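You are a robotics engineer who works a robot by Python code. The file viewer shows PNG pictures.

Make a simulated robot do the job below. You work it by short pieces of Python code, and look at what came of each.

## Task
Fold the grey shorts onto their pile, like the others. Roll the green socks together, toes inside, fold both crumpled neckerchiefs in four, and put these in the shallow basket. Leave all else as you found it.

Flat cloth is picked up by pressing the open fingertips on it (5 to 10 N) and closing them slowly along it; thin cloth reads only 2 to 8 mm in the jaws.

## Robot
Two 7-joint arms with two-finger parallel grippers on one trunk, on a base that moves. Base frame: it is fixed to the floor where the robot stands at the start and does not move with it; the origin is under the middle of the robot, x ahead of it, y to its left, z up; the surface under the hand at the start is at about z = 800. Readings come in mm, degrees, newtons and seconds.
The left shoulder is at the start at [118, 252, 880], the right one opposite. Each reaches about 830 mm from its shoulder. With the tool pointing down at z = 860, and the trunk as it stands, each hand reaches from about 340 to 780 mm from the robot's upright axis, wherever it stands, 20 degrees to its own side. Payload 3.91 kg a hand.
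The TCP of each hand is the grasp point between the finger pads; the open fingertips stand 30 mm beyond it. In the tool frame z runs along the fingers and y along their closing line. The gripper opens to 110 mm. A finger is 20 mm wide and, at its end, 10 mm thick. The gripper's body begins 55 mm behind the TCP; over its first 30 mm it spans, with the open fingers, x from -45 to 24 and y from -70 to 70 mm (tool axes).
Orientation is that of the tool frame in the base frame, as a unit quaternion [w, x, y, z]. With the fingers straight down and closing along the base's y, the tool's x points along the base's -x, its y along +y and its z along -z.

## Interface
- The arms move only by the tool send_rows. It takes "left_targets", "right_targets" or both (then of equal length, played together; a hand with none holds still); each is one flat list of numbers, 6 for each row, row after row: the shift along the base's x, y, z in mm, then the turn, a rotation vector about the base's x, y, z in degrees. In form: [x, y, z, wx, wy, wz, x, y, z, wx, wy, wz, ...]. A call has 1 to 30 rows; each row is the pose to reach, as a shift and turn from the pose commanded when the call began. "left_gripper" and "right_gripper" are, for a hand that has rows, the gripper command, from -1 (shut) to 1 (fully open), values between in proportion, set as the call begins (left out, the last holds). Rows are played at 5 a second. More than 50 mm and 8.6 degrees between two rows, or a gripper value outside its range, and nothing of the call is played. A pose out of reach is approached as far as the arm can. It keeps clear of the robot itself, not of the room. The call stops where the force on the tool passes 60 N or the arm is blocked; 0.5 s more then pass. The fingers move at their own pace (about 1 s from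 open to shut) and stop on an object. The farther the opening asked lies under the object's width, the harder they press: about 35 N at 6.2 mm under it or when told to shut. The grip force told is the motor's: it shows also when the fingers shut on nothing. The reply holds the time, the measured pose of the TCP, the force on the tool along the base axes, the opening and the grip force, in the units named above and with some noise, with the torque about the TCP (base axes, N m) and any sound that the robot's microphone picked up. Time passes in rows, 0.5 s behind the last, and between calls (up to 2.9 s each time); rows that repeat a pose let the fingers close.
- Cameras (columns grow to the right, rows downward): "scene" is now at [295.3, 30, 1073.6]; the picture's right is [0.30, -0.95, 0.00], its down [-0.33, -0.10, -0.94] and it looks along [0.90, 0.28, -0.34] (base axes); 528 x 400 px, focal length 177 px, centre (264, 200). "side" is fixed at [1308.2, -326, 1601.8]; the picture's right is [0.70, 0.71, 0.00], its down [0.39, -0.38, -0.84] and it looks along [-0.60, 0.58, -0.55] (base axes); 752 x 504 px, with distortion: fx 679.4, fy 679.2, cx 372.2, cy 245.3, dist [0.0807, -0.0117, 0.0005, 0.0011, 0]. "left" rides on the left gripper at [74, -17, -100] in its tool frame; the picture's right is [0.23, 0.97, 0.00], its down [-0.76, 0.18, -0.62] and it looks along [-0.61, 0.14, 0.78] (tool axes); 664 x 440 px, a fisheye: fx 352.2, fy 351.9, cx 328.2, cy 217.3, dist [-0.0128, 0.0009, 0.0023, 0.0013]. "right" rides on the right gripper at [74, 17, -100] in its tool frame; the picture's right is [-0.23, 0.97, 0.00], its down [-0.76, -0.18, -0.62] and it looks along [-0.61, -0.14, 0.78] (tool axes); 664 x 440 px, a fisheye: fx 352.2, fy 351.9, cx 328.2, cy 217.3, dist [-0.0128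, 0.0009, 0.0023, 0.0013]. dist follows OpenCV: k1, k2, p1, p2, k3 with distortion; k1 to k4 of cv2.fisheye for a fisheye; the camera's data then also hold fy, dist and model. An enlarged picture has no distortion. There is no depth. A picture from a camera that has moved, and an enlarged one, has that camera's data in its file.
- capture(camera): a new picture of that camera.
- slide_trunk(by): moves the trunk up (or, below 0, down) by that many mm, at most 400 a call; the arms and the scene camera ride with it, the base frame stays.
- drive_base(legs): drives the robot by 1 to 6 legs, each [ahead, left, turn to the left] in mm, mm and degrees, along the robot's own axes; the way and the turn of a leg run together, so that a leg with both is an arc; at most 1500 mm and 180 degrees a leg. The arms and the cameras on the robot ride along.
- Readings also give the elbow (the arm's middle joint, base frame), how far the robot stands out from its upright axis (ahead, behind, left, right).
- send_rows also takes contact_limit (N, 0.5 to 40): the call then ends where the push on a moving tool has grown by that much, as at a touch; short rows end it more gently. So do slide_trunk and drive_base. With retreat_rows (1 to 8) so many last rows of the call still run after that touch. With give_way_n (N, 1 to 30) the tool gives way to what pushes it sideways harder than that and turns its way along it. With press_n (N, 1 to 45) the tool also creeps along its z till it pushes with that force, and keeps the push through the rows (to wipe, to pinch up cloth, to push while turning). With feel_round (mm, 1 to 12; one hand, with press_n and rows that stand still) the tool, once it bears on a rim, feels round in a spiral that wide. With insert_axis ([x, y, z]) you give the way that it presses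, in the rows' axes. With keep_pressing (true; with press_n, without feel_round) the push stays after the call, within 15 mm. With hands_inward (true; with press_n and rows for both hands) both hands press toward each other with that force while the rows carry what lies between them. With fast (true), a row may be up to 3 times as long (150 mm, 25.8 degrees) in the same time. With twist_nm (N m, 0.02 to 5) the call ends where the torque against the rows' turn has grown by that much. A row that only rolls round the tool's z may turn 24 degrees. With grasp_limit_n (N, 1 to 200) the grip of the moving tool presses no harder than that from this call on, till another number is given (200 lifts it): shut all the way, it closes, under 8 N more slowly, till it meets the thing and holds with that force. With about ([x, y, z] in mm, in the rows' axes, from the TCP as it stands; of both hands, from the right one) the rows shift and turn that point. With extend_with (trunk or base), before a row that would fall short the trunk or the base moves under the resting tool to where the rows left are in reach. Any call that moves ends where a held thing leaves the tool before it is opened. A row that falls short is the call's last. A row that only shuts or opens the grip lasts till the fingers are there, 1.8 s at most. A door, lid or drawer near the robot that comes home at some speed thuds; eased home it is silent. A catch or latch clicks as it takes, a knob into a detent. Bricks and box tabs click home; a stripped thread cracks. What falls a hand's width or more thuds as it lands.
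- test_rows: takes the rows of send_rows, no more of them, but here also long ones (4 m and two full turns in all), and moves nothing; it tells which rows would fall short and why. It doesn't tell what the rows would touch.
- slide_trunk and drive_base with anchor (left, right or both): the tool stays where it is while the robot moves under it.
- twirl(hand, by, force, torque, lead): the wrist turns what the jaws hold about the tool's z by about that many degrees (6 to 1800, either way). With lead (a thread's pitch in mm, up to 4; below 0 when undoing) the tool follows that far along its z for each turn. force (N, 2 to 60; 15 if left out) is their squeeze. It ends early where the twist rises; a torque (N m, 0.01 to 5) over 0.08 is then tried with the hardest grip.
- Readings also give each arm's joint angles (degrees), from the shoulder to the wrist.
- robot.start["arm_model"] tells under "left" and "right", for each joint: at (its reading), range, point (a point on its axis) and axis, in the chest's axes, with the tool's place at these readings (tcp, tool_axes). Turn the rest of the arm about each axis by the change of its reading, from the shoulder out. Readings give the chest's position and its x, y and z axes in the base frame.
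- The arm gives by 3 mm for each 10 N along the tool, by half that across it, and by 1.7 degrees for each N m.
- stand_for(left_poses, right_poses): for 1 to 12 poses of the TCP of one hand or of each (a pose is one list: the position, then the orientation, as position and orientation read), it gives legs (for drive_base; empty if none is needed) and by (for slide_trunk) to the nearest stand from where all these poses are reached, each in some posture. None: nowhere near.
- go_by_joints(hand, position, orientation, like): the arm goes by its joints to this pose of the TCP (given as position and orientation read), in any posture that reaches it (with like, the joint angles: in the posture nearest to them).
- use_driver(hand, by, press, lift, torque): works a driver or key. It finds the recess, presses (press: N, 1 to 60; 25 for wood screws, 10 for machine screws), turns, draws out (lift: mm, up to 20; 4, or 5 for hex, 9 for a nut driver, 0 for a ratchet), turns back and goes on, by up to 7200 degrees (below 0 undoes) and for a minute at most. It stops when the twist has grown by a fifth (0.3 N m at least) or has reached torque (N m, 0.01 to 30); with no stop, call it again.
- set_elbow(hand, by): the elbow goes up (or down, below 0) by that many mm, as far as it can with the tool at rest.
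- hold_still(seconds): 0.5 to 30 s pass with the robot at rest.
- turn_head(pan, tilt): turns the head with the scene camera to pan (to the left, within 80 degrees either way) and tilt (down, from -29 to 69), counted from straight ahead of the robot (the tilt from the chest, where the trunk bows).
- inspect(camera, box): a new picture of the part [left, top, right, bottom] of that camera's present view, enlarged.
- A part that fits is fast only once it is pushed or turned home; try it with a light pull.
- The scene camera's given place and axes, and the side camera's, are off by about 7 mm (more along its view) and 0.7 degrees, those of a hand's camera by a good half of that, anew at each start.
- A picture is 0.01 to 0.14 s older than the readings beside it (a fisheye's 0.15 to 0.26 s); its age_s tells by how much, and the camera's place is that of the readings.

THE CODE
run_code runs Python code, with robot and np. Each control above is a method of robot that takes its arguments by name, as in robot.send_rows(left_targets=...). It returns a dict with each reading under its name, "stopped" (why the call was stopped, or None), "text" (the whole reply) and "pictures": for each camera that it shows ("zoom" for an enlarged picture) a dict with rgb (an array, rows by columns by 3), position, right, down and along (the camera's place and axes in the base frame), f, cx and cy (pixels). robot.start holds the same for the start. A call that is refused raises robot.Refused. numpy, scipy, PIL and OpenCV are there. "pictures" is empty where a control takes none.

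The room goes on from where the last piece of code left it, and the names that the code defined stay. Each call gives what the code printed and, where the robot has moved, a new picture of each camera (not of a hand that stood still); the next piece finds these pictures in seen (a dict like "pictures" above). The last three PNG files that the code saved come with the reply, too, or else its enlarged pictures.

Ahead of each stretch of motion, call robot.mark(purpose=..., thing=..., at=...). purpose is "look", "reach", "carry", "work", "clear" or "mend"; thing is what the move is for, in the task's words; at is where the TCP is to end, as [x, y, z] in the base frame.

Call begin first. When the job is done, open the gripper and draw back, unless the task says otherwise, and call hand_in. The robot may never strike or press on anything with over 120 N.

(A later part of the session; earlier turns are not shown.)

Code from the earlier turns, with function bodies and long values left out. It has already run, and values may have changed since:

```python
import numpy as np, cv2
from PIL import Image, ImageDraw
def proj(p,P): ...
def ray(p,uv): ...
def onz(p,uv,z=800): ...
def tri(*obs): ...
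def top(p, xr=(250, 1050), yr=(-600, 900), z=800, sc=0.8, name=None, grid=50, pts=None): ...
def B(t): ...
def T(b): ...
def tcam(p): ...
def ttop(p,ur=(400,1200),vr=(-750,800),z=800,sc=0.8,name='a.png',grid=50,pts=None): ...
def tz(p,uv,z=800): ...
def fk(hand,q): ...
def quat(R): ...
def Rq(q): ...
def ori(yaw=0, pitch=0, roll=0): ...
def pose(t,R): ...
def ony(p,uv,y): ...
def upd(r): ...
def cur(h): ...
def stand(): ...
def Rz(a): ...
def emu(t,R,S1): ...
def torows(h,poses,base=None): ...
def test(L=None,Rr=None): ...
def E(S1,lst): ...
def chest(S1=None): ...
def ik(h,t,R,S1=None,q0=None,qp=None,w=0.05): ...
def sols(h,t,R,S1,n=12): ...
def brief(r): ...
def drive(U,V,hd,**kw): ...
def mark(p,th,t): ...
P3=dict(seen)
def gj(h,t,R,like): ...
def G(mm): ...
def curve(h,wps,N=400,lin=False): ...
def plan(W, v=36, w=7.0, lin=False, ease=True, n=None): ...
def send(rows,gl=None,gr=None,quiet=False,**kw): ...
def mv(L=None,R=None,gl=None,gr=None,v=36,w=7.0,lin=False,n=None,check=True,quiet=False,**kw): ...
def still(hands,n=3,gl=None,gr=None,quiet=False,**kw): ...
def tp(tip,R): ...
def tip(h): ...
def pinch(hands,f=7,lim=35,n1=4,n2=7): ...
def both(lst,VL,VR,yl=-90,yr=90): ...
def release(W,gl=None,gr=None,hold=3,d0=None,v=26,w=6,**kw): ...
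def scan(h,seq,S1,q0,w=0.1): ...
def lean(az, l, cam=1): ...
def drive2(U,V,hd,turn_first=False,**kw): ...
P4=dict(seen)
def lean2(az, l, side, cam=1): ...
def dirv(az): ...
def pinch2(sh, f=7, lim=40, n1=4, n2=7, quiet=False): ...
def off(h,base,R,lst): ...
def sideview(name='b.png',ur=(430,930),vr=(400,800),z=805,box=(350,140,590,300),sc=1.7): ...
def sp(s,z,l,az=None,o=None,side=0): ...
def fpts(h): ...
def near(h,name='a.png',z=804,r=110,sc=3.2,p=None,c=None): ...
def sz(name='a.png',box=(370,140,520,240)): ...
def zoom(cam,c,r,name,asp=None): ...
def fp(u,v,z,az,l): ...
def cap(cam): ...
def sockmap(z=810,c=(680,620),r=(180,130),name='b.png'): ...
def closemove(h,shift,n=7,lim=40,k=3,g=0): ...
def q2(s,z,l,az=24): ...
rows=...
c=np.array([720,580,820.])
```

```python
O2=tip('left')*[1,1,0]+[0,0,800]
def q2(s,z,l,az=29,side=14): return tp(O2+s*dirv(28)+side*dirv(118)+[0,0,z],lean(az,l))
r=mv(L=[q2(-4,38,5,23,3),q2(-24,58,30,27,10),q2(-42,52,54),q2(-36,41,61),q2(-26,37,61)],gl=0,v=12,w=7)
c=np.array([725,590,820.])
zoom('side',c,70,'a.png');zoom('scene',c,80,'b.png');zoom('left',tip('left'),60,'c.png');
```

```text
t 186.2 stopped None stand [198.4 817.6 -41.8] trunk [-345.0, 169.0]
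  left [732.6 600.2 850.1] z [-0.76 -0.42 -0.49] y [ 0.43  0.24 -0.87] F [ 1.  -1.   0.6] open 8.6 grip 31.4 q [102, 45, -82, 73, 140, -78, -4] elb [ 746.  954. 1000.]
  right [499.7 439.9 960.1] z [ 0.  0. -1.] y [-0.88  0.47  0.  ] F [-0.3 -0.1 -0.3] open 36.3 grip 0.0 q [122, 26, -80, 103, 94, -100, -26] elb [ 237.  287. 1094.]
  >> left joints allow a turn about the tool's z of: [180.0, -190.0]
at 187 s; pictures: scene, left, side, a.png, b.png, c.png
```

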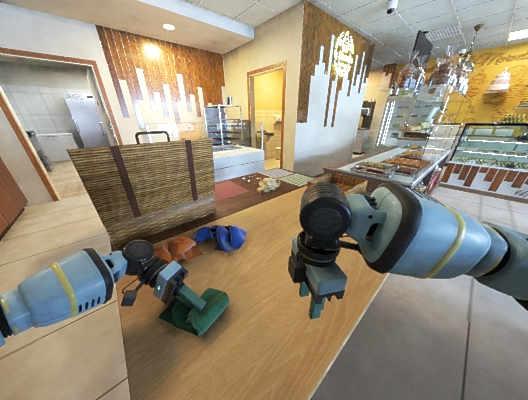

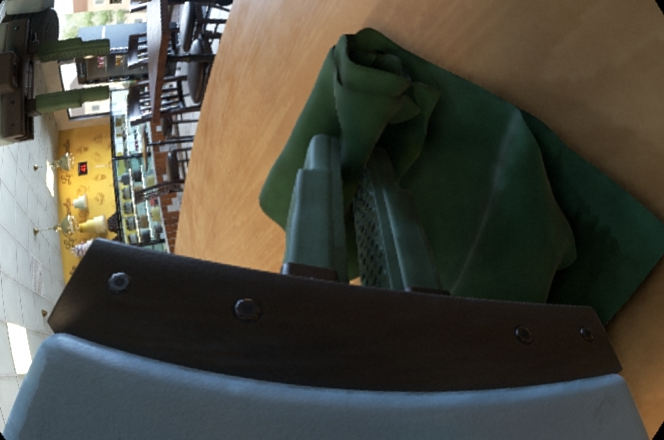

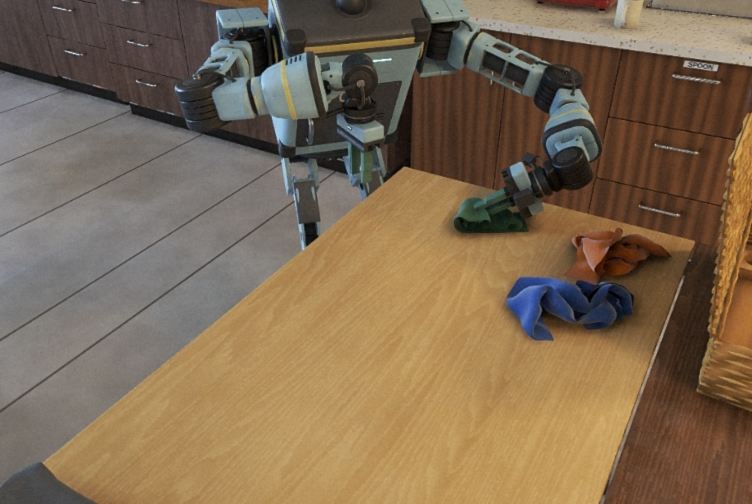

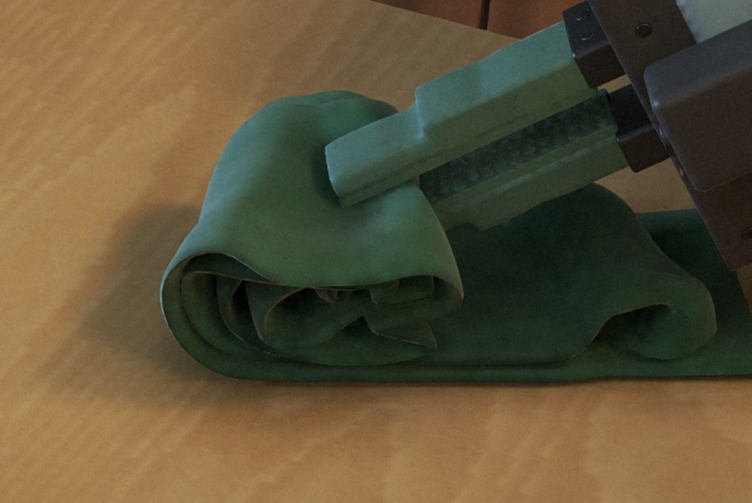

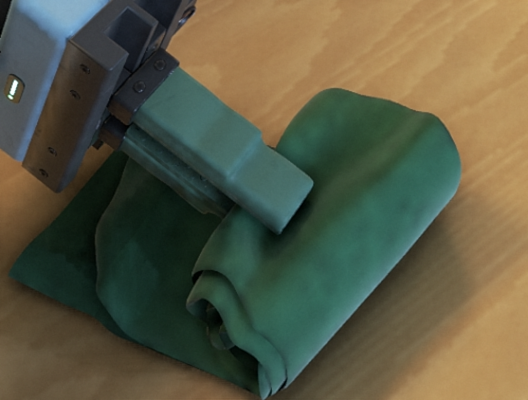

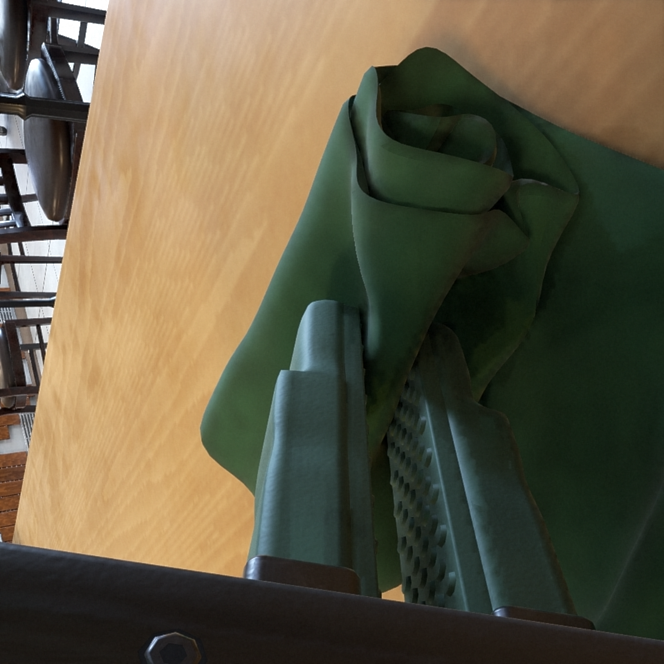

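```python
mark('clear','green socks',[690,575,930])
rows={'left':[q2(-28,42,61),q2(-32,49,61),q2(-34,51,61),q2(-34,51,61),q2(-28,54,61),q2(-16,60,61),q2(-3,67,59),q2(5,78,53),q2(2,92,45),q2(-8,102,37),q2(-20,106,29),q2(-30,106,21),q2(-38,104,13),q2(-44,101,5),q2(-48,98,-3),q2(-50,96,-9),q2(-51,95,-12)]}
r=send(rows,gl=48)
zoom('side',c,70,'a.png');zoom('scene',c,80,'c.png');sockmap(z=820,c=(730,600),r=(130,130))
```

```text
t 190.5 stopped None stand [198.4 817.6 -41.8] trunk [-345.0, 169.0]
  left [681.4 572.  925.3] z [ 0.19  0.1  -0.98] y [0.86 0.47 0.21] F [-0.3  0.3 -0.6] open 47.5 grip 0.1 q [136, 26, -104, 98, 94, -90, 51] elb [ 729.  848. 1153.]
  right [499.6 439.9 960.3] z [ 0.  0. -1.] y [-0.88  0.47  0.  ] F [-0.2  0.1 -0.2] open 36.3 grip 0.1 q [122, 26, -80, 103, 94, -100, -26] elb [ 237.  287. 1093.]
  >> left joints allow a turn about the tool's z of: [220.0, -120.0]
at 190 s; pictures: scene, left, side, a.png, c.png, b.png
```

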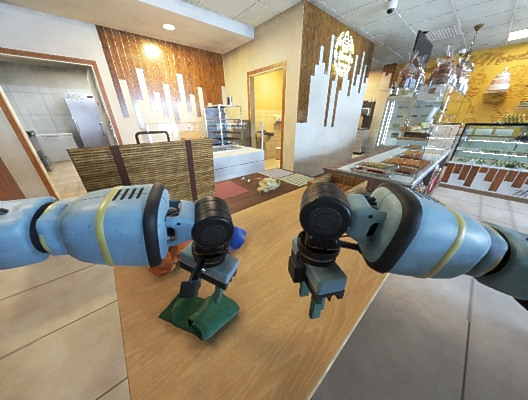

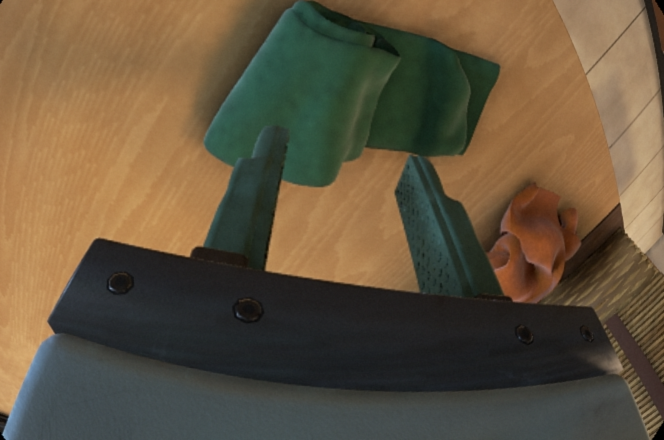

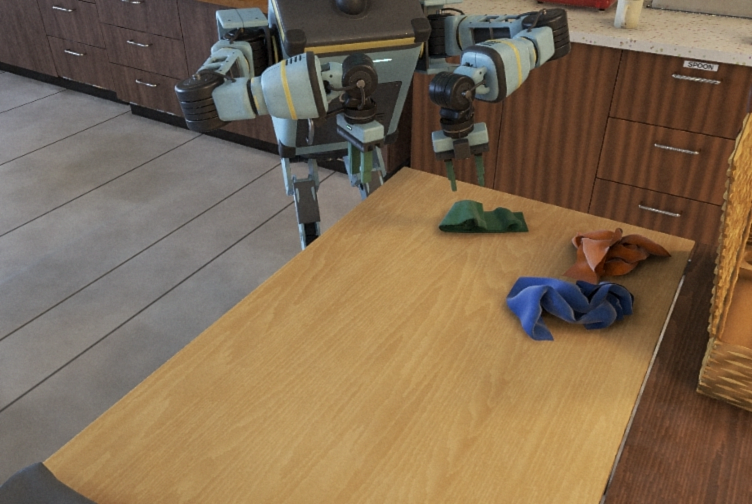

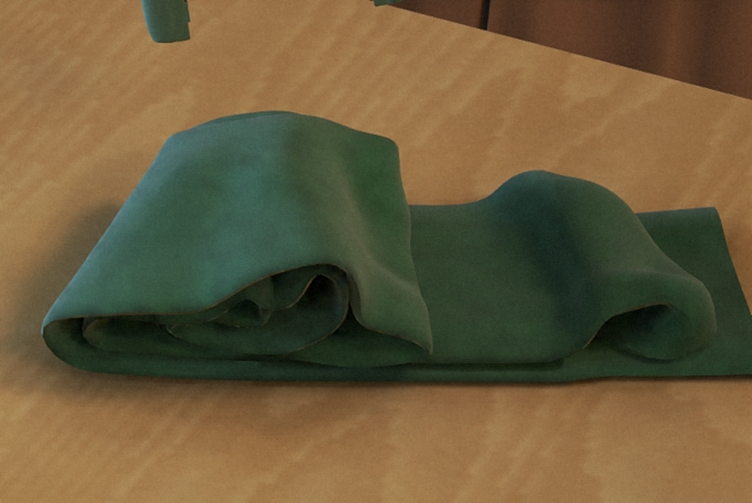

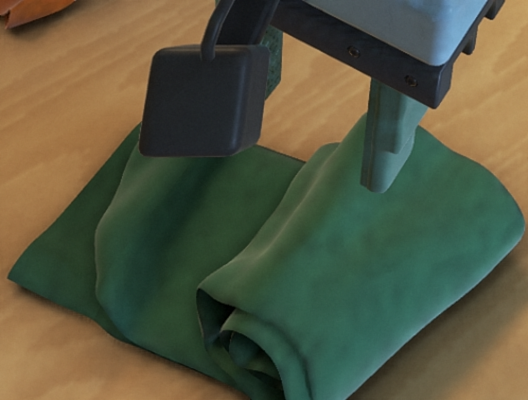

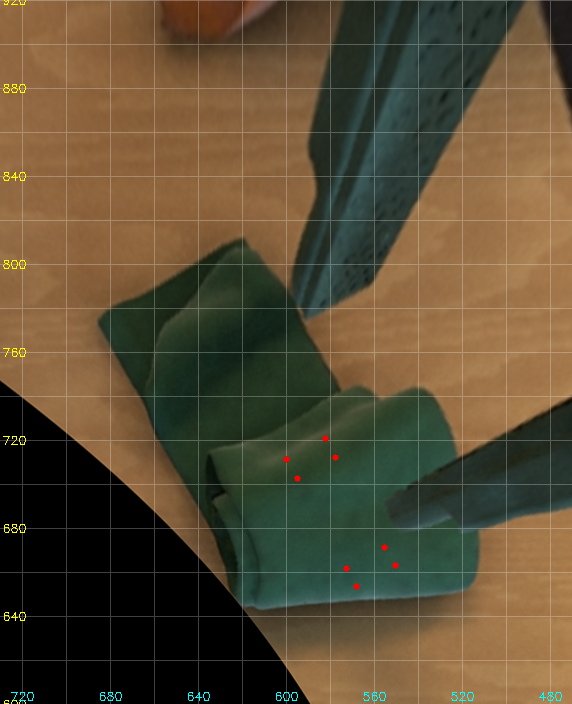

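```python
mark('reach','green socks',[662,568,842])
r=mv(L=[fp(664,568,58,12,-14),fp(669,570,20,12,-16)],gl=56,v=20,quiet=True)
mark('work','green socks',[775,630,855])
r=pinch2({'left':18*dirv(12)},f=7,n1=5,n2=8)
print(tip('left'))
c=np.array([700,585,815.])
zoom('side',c,70,'a.png');zoom('left',tip('left'),60,'c.png');
```

```text
pressed [('left', [668.5, 570.3, 812.2], 8.8)]
t 194.9 stopped None stand [198.4 817.6 -41.8] trunk [-345.0, 169.0]
  left [677.8 570.7 841.6] z [ 0.27  0.06 -0.96] y [0.94 0.2  0.28] F [-1.6 -0.4  6.6] open 11.6 grip 35.5 q [129, 25, -110, 101, 82, -83, 41] elb [ 731.  835. 1114.]
  right [499.3 440.  960.4] z [ 0.  0. -1.] y [-0.88  0.47  0.  ] F [-0.1  0.  -0.3] open 36.3 grip 0.1 q [122, 26, -80, 103, 94, -100, -26] elb [ 237.  287. 1093.]
  >> left joints allow a turn about the tool's z of: [210.0, -130.0]
[685.87933262 572.56986266 812.76557999]
at 195 s; pictures: scene, left, side, a.png, c.png
```

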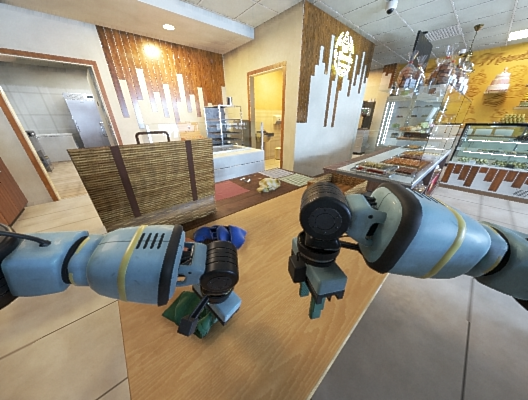

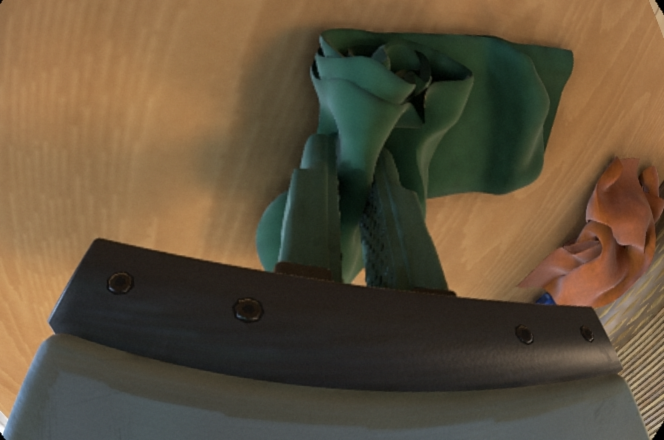

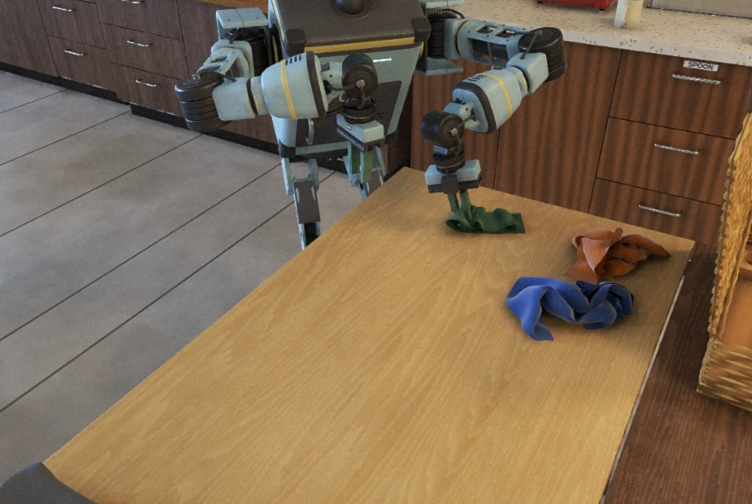

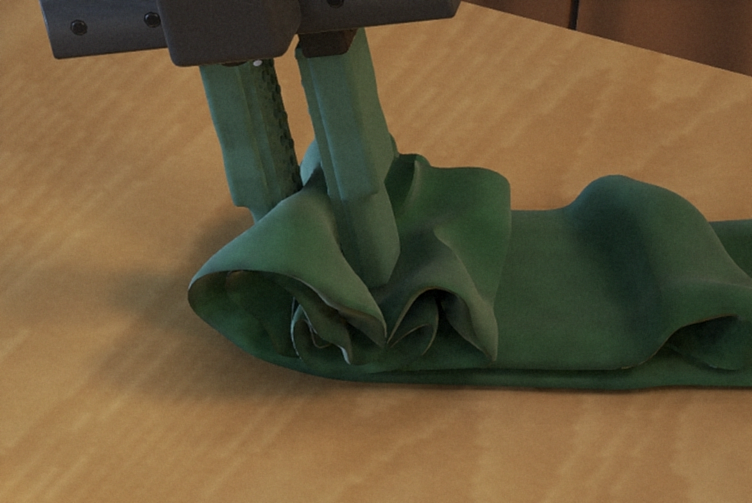

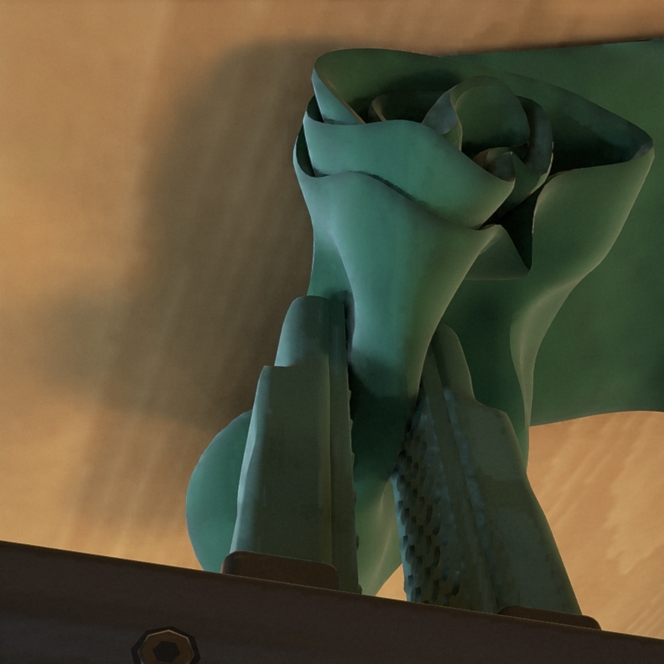

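```python
O2=tip('left')*[1,1,0]+[0,0,800]
r=mv(L=[q2(4,36,-2,17,2),q2(24,60,26,25,7),q2(50,55,50,31,11),q2(68,42,60,33,12)],gl=0,v=13,w=7)
c=O2+65*dirv(28)+[0,0,22]
zoom('side',c,70,'a.png');zoom('scene',c,80,'b.png');zoom('left',tip('left'),60,'c.png');
```

```text
t 199.8 stopped None stand [198.4 817.6 -41.8] trunk [-345.0, 169.0]
  left [763.4 630.6 852.6] z [-0.73 -0.47 -0.49] y [ 0.41  0.27 -0.87] F [ 0.9 -0.8  0.7] open 11.2 grip 33.5 q [102, 50, -83, 72, 142, -78, -5] elb [ 747.  981. 1008.]
  right [499.8 439.8 960. ] z [ 0.  0. -1.] y [-0.88  0.47  0.  ] F [-0.  -0.1 -0.2] open 36.3 grip 0.1 q [122, 26, -80, 103, 94, -100, -26] elb [ 237.  287. 1093.]
  >> left joints allow a turn about the tool's z of: [180.0, -190.0]
at 200 s; pictures: scene, left, side, a.png, b.png, c.png
```

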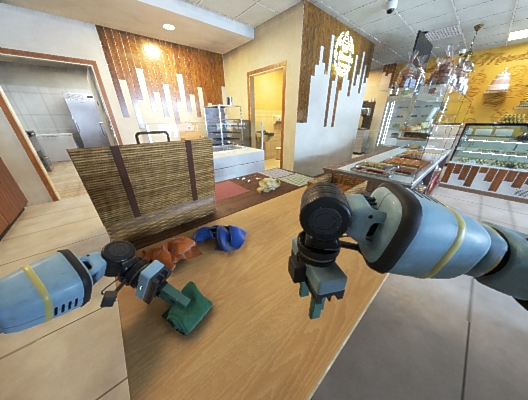

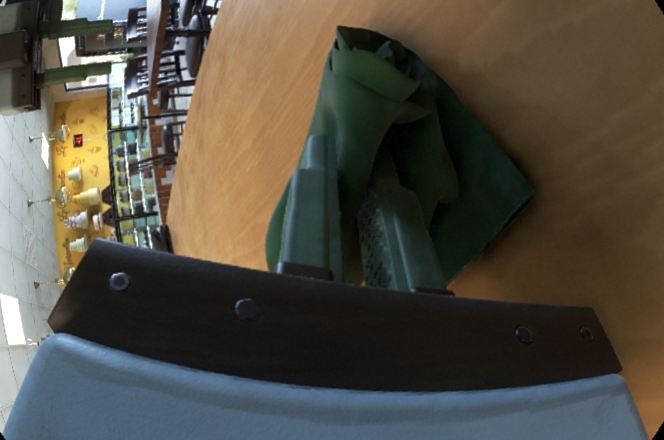

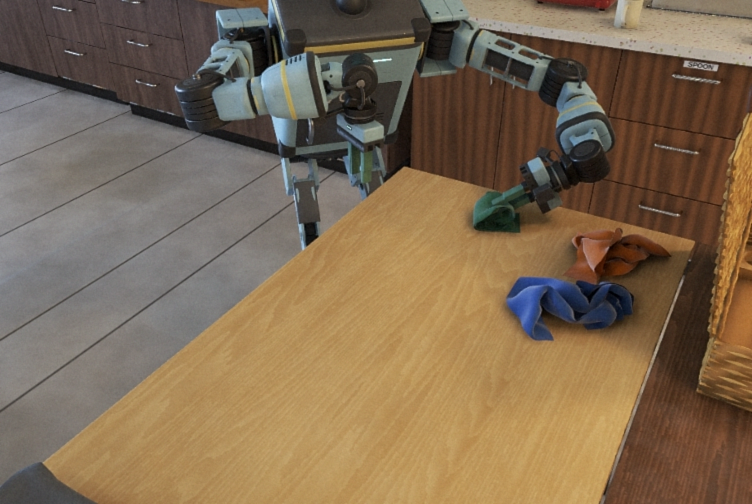

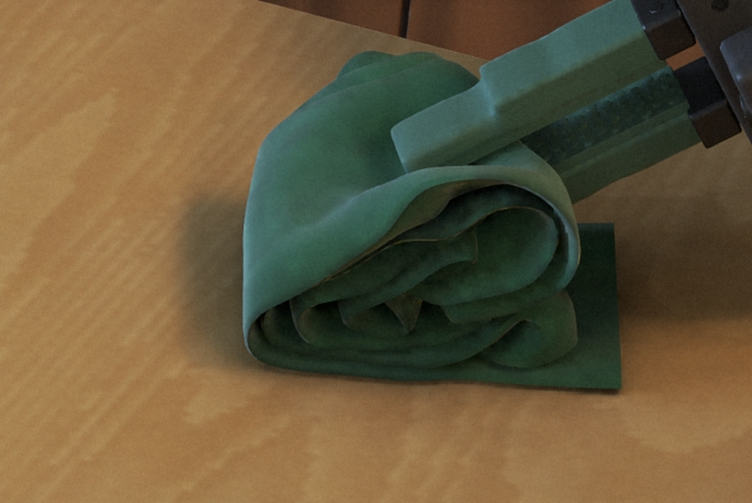

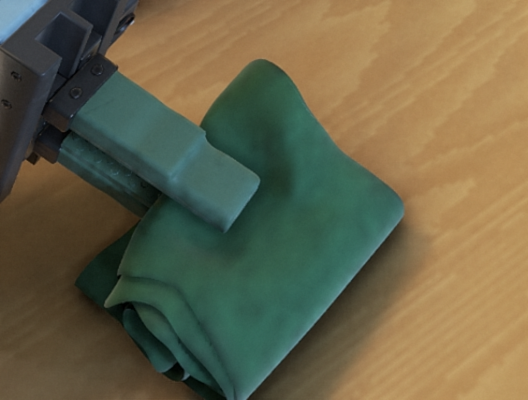

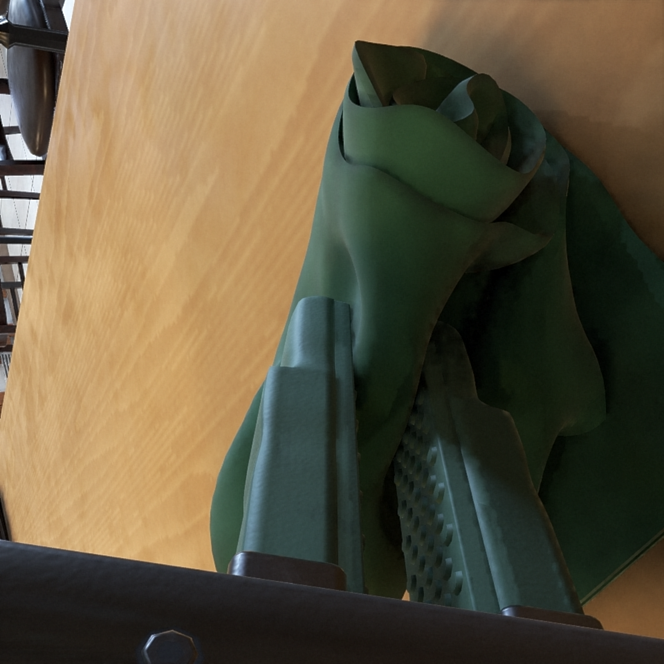

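```python
def q3(s,z,l): return q2(s,z,l,33,12+0.08*(s-68))
r=mv(L=[q3(84,37,61)],v=8,quiet=True)
mark('clear','green socks',[790,640,950])
rows={'left':[q3(84,40,61),q3(85,44,61),q3(86,46,61),q3(86,46,61),q3(93,46,61),q3(106,48,60),q3(120,53,58),q3(130,66,52),q3(130,86,44),q3(120,106,36),q3(105,118,28),q3(90,124,20),q3(78,126,12),q3(72,126,6)]}
print(test(rows['left']))
r=send(rows,gl=62)
c=O2+85*dirv(28)+[0,0,22]
zoom('side',c,70,'a.png');zoom('scene',c,80,'c.png');sockmap(z=825,c=(760,620),r=(130,130))
```

```text
every row is in reach
t 204.3 stopped None stand [198.4 817.6 -41.8] trunk [-345.0, 169.0]
  left [746.4 619.  955.4] z [-0.09 -0.06 -0.99] y [ 0.83  0.54 -0.11] F [-0.1  0.3 -0.3] open 62.0 grip 0.0 q [133, 43, -96, 95, 104, -88, 36] elb [ 753.  939. 1131.]
  right [499.5 439.6 960.2] z [ 0.  0. -1.] y [-0.88  0.47  0.  ] F [-0.2 -0.1 -0.3] open 36.3 grip 0.2 q [122, 26, -80, 103, 94, -100, -26] elb [ 237.  287. 1093.]
  >> left joints allow a turn about the tool's z of: [210.0, -140.0]
at 204 s; pictures: scene, left, side, a.png, c.png, b.png
```

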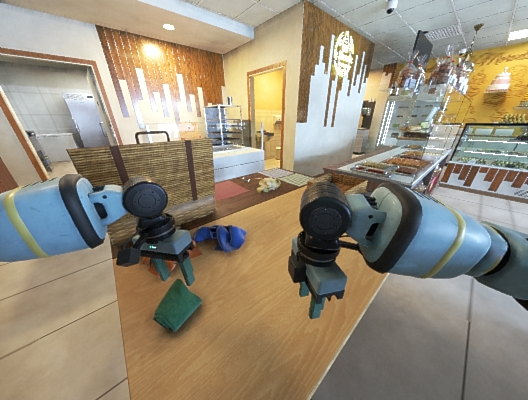

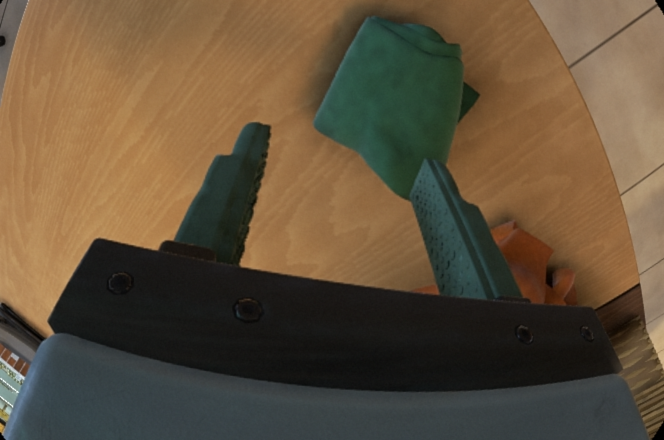

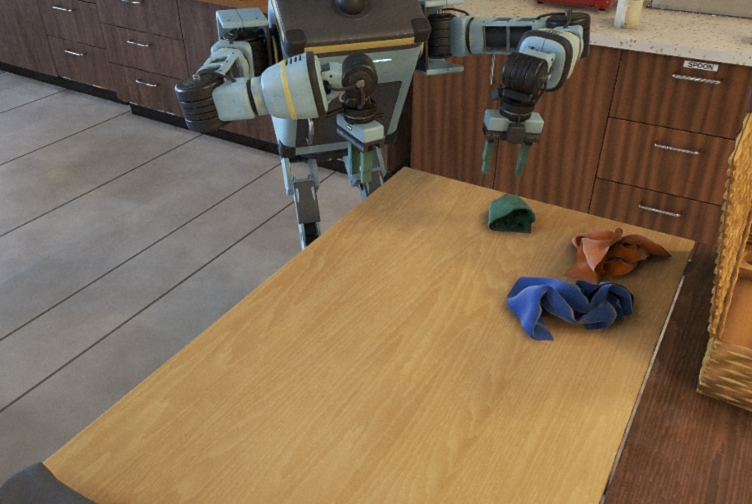

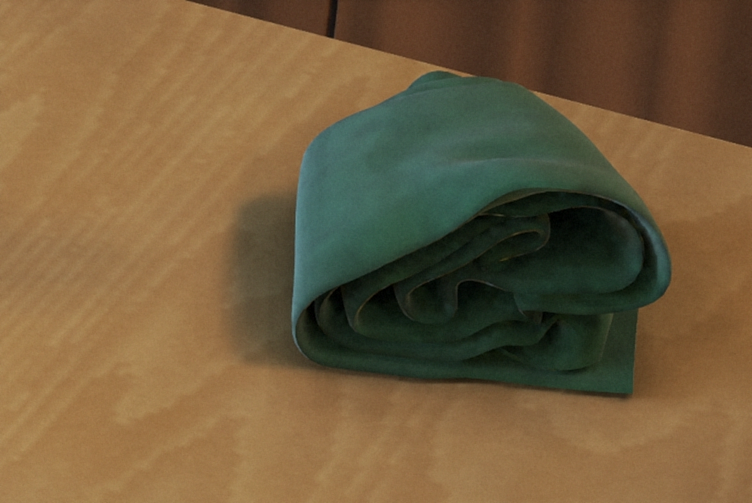

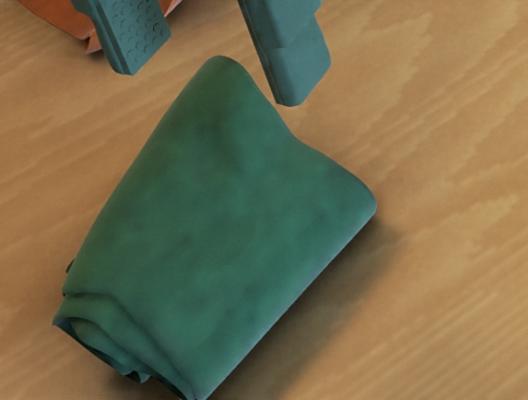

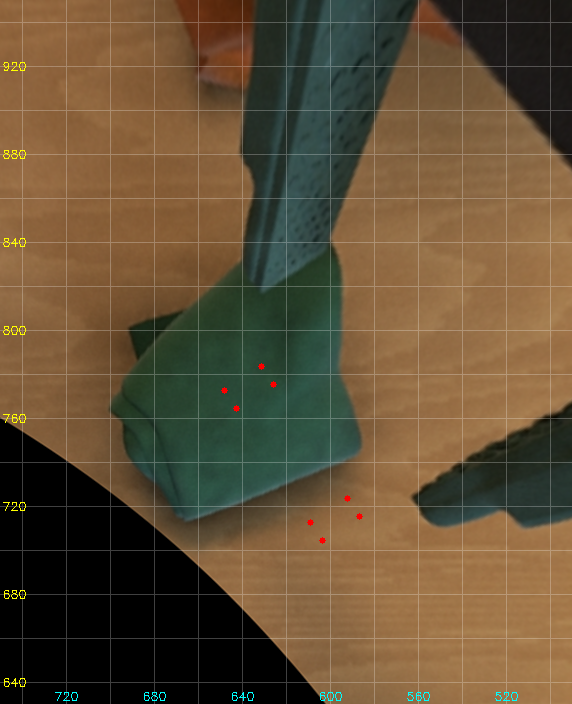

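```python
def br(z,name,g=0.75):
    Image.fromarray(np.clip((z['rgb']/255.)**g*255,0,255).astype(np.uint8)).save(name)
ZB=zoom('side',np.array([975,390,820.]),100,None);br(ZB,'a.png')
ZB2=zoom('scene',np.array([975,390,820.]),110,None);br(ZB2,'b.png')
ZO=zoom('side',np.array([1010,600,820.]),95,None);br(ZO,'c.png')
```

```text
at 204 s; pictures: a.png, b.png, c.png
```

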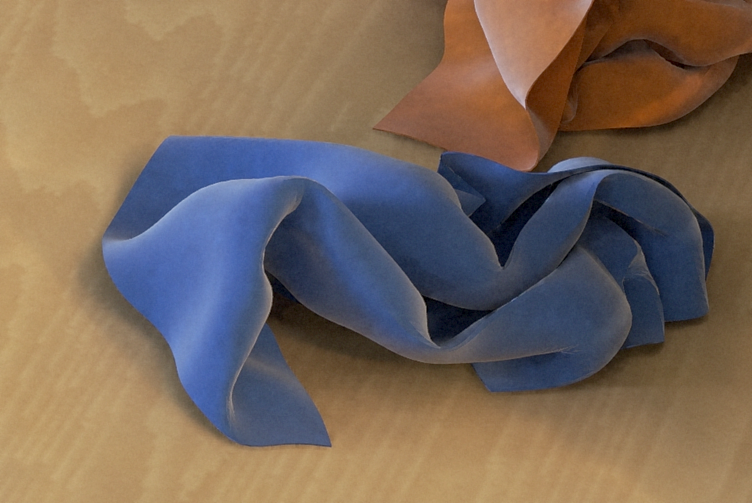

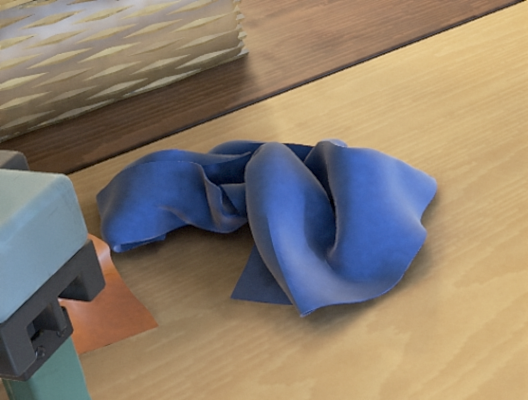

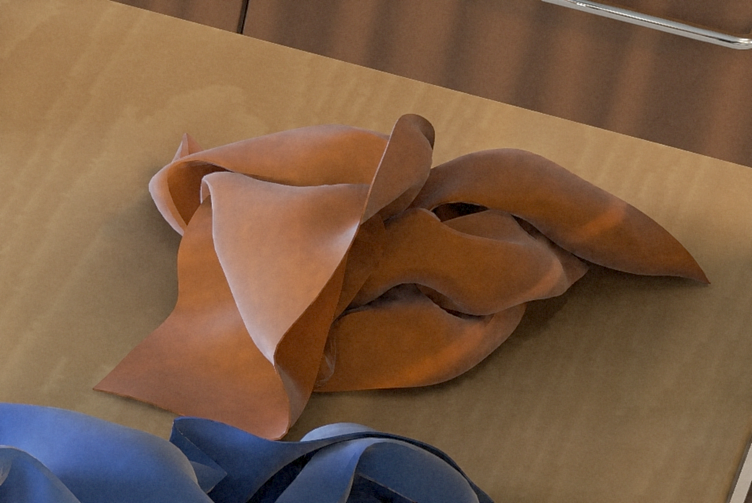

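```python
ZO2=zoom('scene',np.array([1010,600,820.]),110,None);br(ZO2,'a.png')
def crop(p,box,name,k=5,g=0.75):
    im=p['rgb'][box[1]:box[3],box[0]:box[2]];im=cv2.resize(np.ascontiguousarray(im),None,fx=k,fy=k,interpolation=cv2.INTER_CUBIC)
    Image.fromarray(np.clip((im/255.)**g*255,0,255).astype(np.uint8)).save(name)
crop(P4['left'],(450,30,640,275),'b.png',4)
crop(P3['right'],(415,65,625,185),'c.png',5)
```

```text
at 204 s; pictures: a.png, b.png, c.png
```

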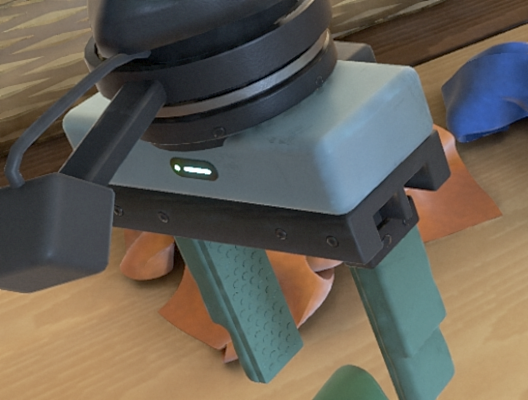

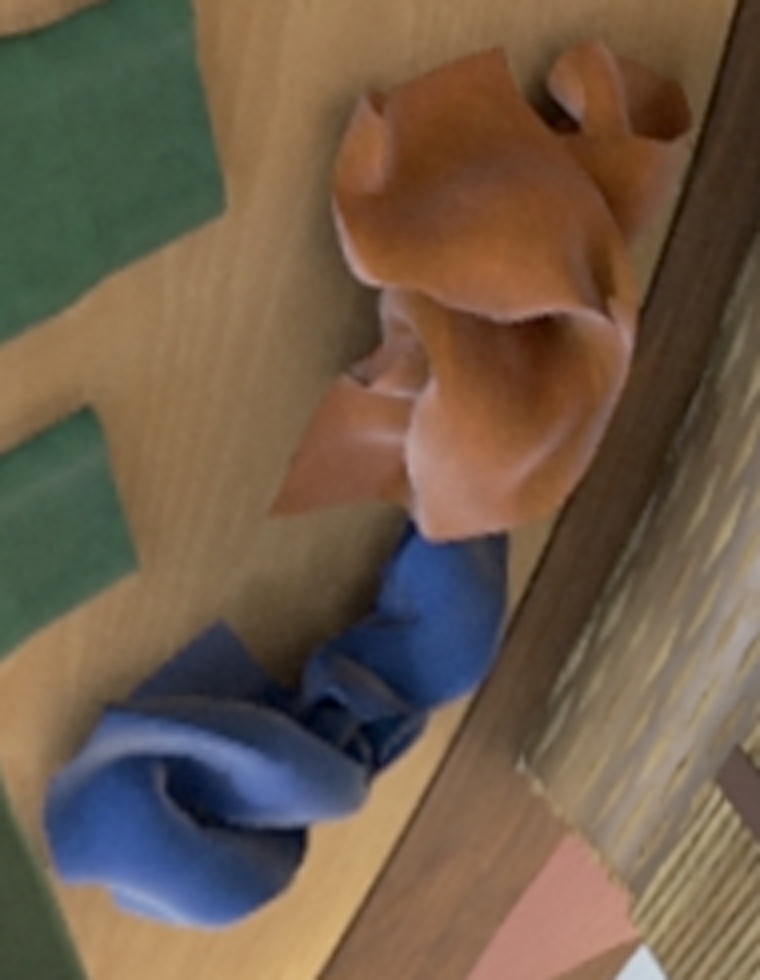

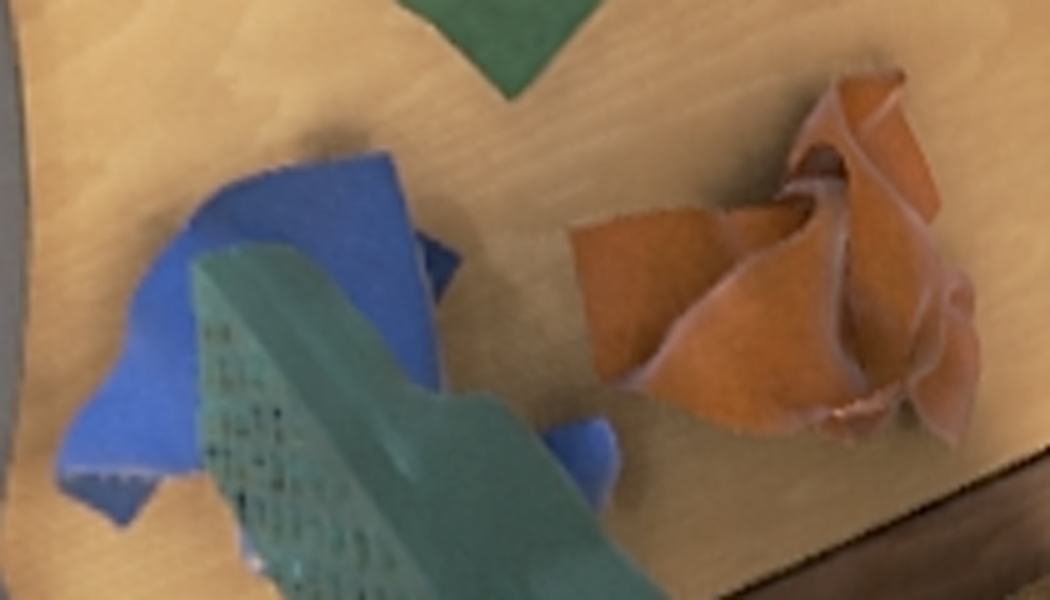

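```python
print(tz(ZO,[(94,389),(280,440),(175,315)],801),tz(ZO2,[(500,213)],801))
Rg=lean2(45,0,22)
mark('reach','orange neckerchief',[940,520,830])
r=mv(L=[tp([850,590,935],lean2(40,0,14)),tp([940,512,880],Rg)],gl=38,v=30)
near('left',z=801,p=cap('left'),r=120,sc=3)
```

```text
[[ 942.   494.5  801. ]
 [1005.4  497.7  801. ]
 [ 952.9  553.   801. ]] [[931.8 490.2 801. ]]
t 206.8 stopped None stand [198.4 817.6 -41.8] trunk [-345.0, 169.0]
  left [931.7 520.3 907.7] z [ 0.26 -0.26 -0.93] y [ 0.71  0.71 -0.  ] F [-0.2  0.1 -0.3] open 38.0 grip 0.0 q [124, 26, -97, 52, 87, -67, 24] elb [ 735.  842. 1095.]
  right [499.7 440.  960.2] z [ 0.  0. -1.] y [-0.88  0.47  0.  ] F [-0.  -0.1 -0.3] open 36.3 grip 0.0 q [122, 26, -80, 103, 94, -100, -26] elb [ 237.  287. 1094.]
  >> left joints allow a turn about the tool's z of: [190.0, -150.0]
at 207 s; pictures: scene, left, side, a.png
```

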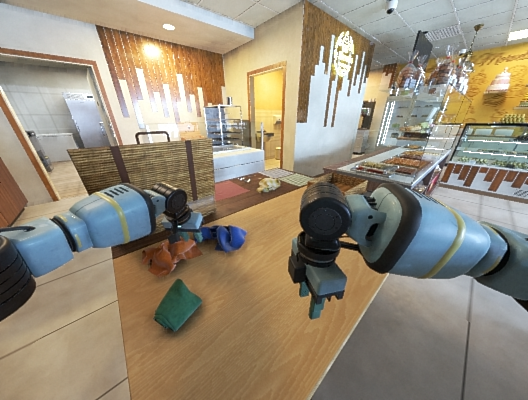

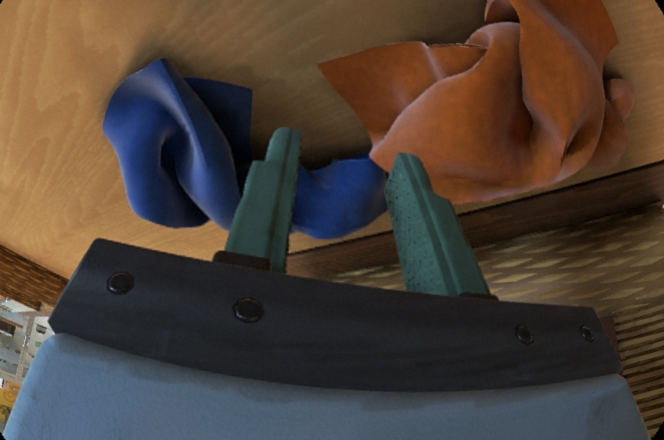

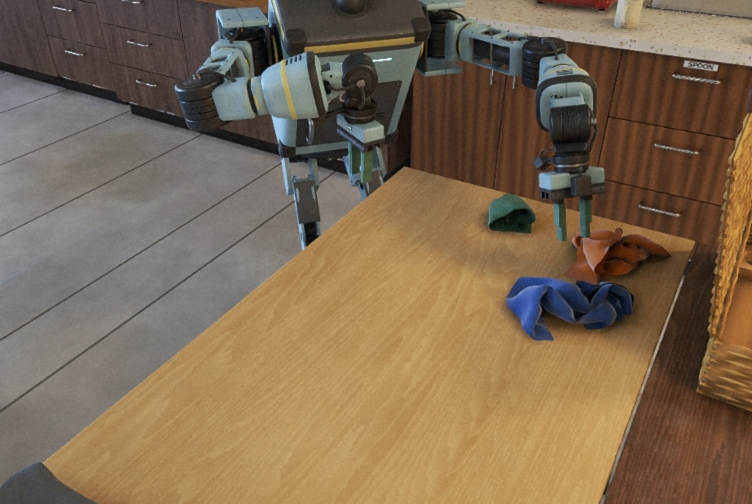

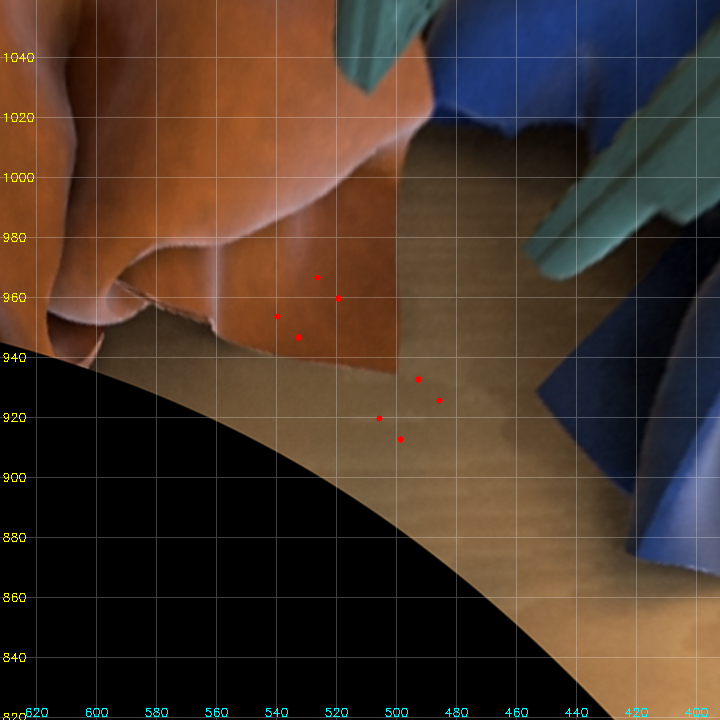

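```python
Cn=np.array([935,499,800.]);b=dirv(42);lat=-7*dirv(132)
Rg=lean2(42,0,22)
r=mv(L=[tp(Cn+lat+2*b+[0,0,35],Rg),tp(Cn+lat+6*b+[0,0,14],Rg),tp(Cn+lat+27*b+[0,0,11],Rg)],gl=31,v=18,quiet=True)
zoom('left',tip('left'),50,'b.png')
mark('work','orange neckerchief',Cn+30*b+[0,0,30])
r=pinch2({'left':4*b},f=7,n1=4,n2=7)
zoom('left',tip('left'),50,'c.png');zoom('side',tip('left'),60,'a.png');
```

```text
pressed [('left', [960.1, 511.5, 806.5], 8.0)]
t 211.2 stopped None stand [198.4 817.6 -41.8] trunk [-345.0, 169.0]
  left [954.6 521.5 834.5] z [ 0.25 -0.29 -0.93] y [ 0.74  0.67 -0.01] F [-0.5 -1.2  7. ] open 1.3 grip 3.7 q [115, 22, -93, 39, 87, -61, 12] elb [ 724.  821. 1049.]
  right [499.1 439.9 960.5] z [ 0.  0. -1.] y [-0.88  0.47  0.  ] F [-0.2 -0.  -0.5] open 36.3 grip 0.1 q [122, 26, -80, 103, 94, -100, -26] elb [ 237.  287. 1094.]
  >> left joints allow a turn about the tool's z of: [180.0, -160.0]
at 211 s; pictures: scene, left, side, b.png, c.png, a.png
```

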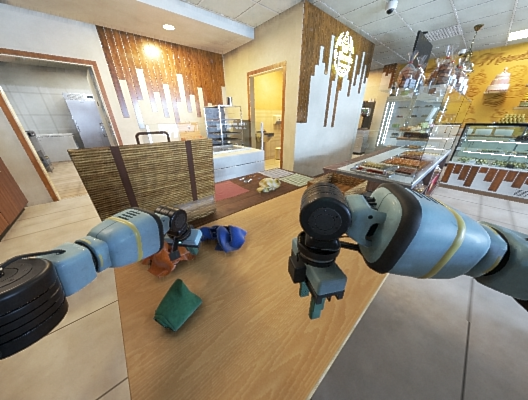

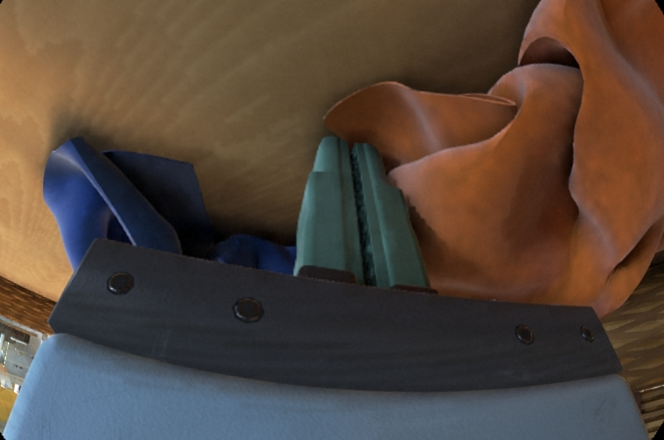

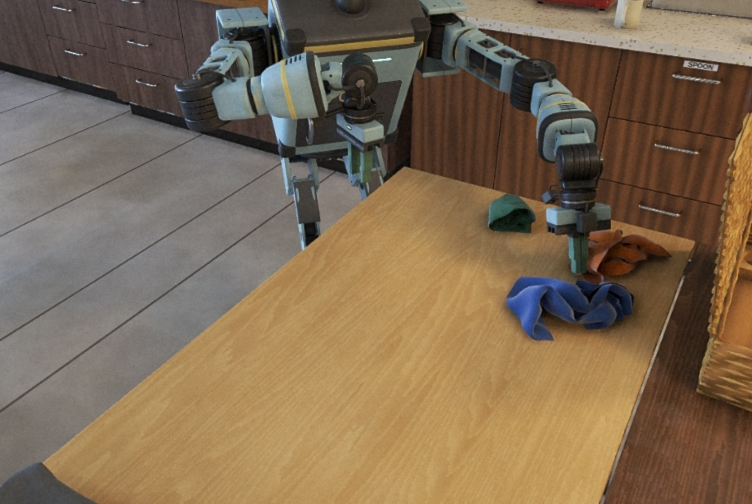

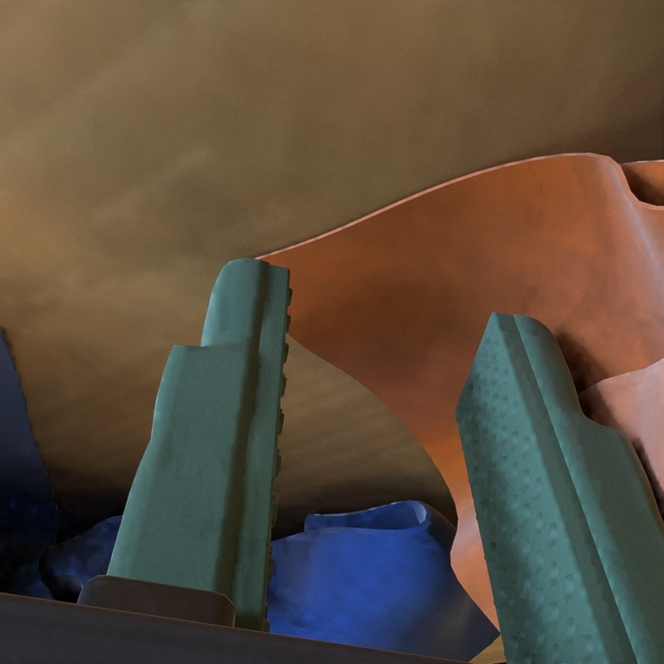

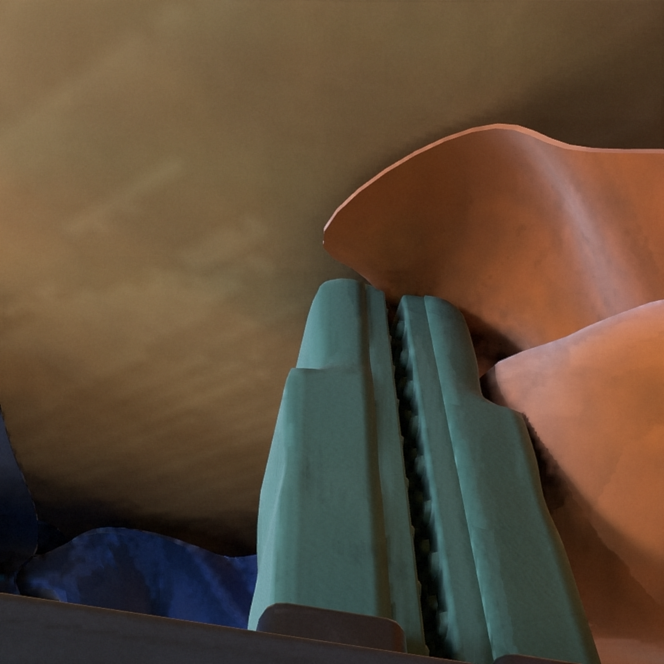

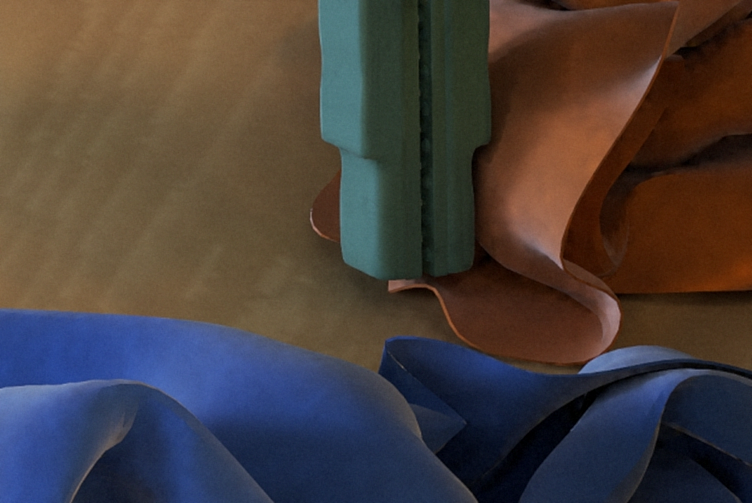

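```python
t0=tip('left')
r=mv(L=[tp(t0+[-6,-5,35],Rg)],v=14,gl=0)
zoom('left',tip('left')-[0,0,15],60,'c.png');zoom('side',tip('left'),70,'a.png');
```

```text
t 212.3 stopped stopped in row 4 (left hand): the held thing left the tool; the commanded pose is now the measured one stand [198.4 817.6 -41.8] trunk [-346.0, 169.0]
  left [951.4 519.5 857.2] z [ 0.25 -0.28 -0.93] y [0.74 0.67 0.  ] F [-0.   0.2 -0.7] open 0.7 grip 0.1 q [118, 23, -93, 42, 86, -63, 14] elb [ 727.  824. 1061.]
  right [499.5 439.8 960.4] z [ 0.  0. -1.] y [-0.88  0.47  0.  ] F [-0.4 -0.2 -0.3] open 36.3 grip 0.1 q [122, 26, -80, 103, 94, -100, -26] elb [ 237.  287. 1094.]
  >> left joints allow a turn about the tool's z of: [180.0, -160.0]
  >> stopped in row 4 (left hand): the held thing left the tool; the commanded pose is now the measured one
at 212 s; pictures: scene, left, side, c.png, a.png
```

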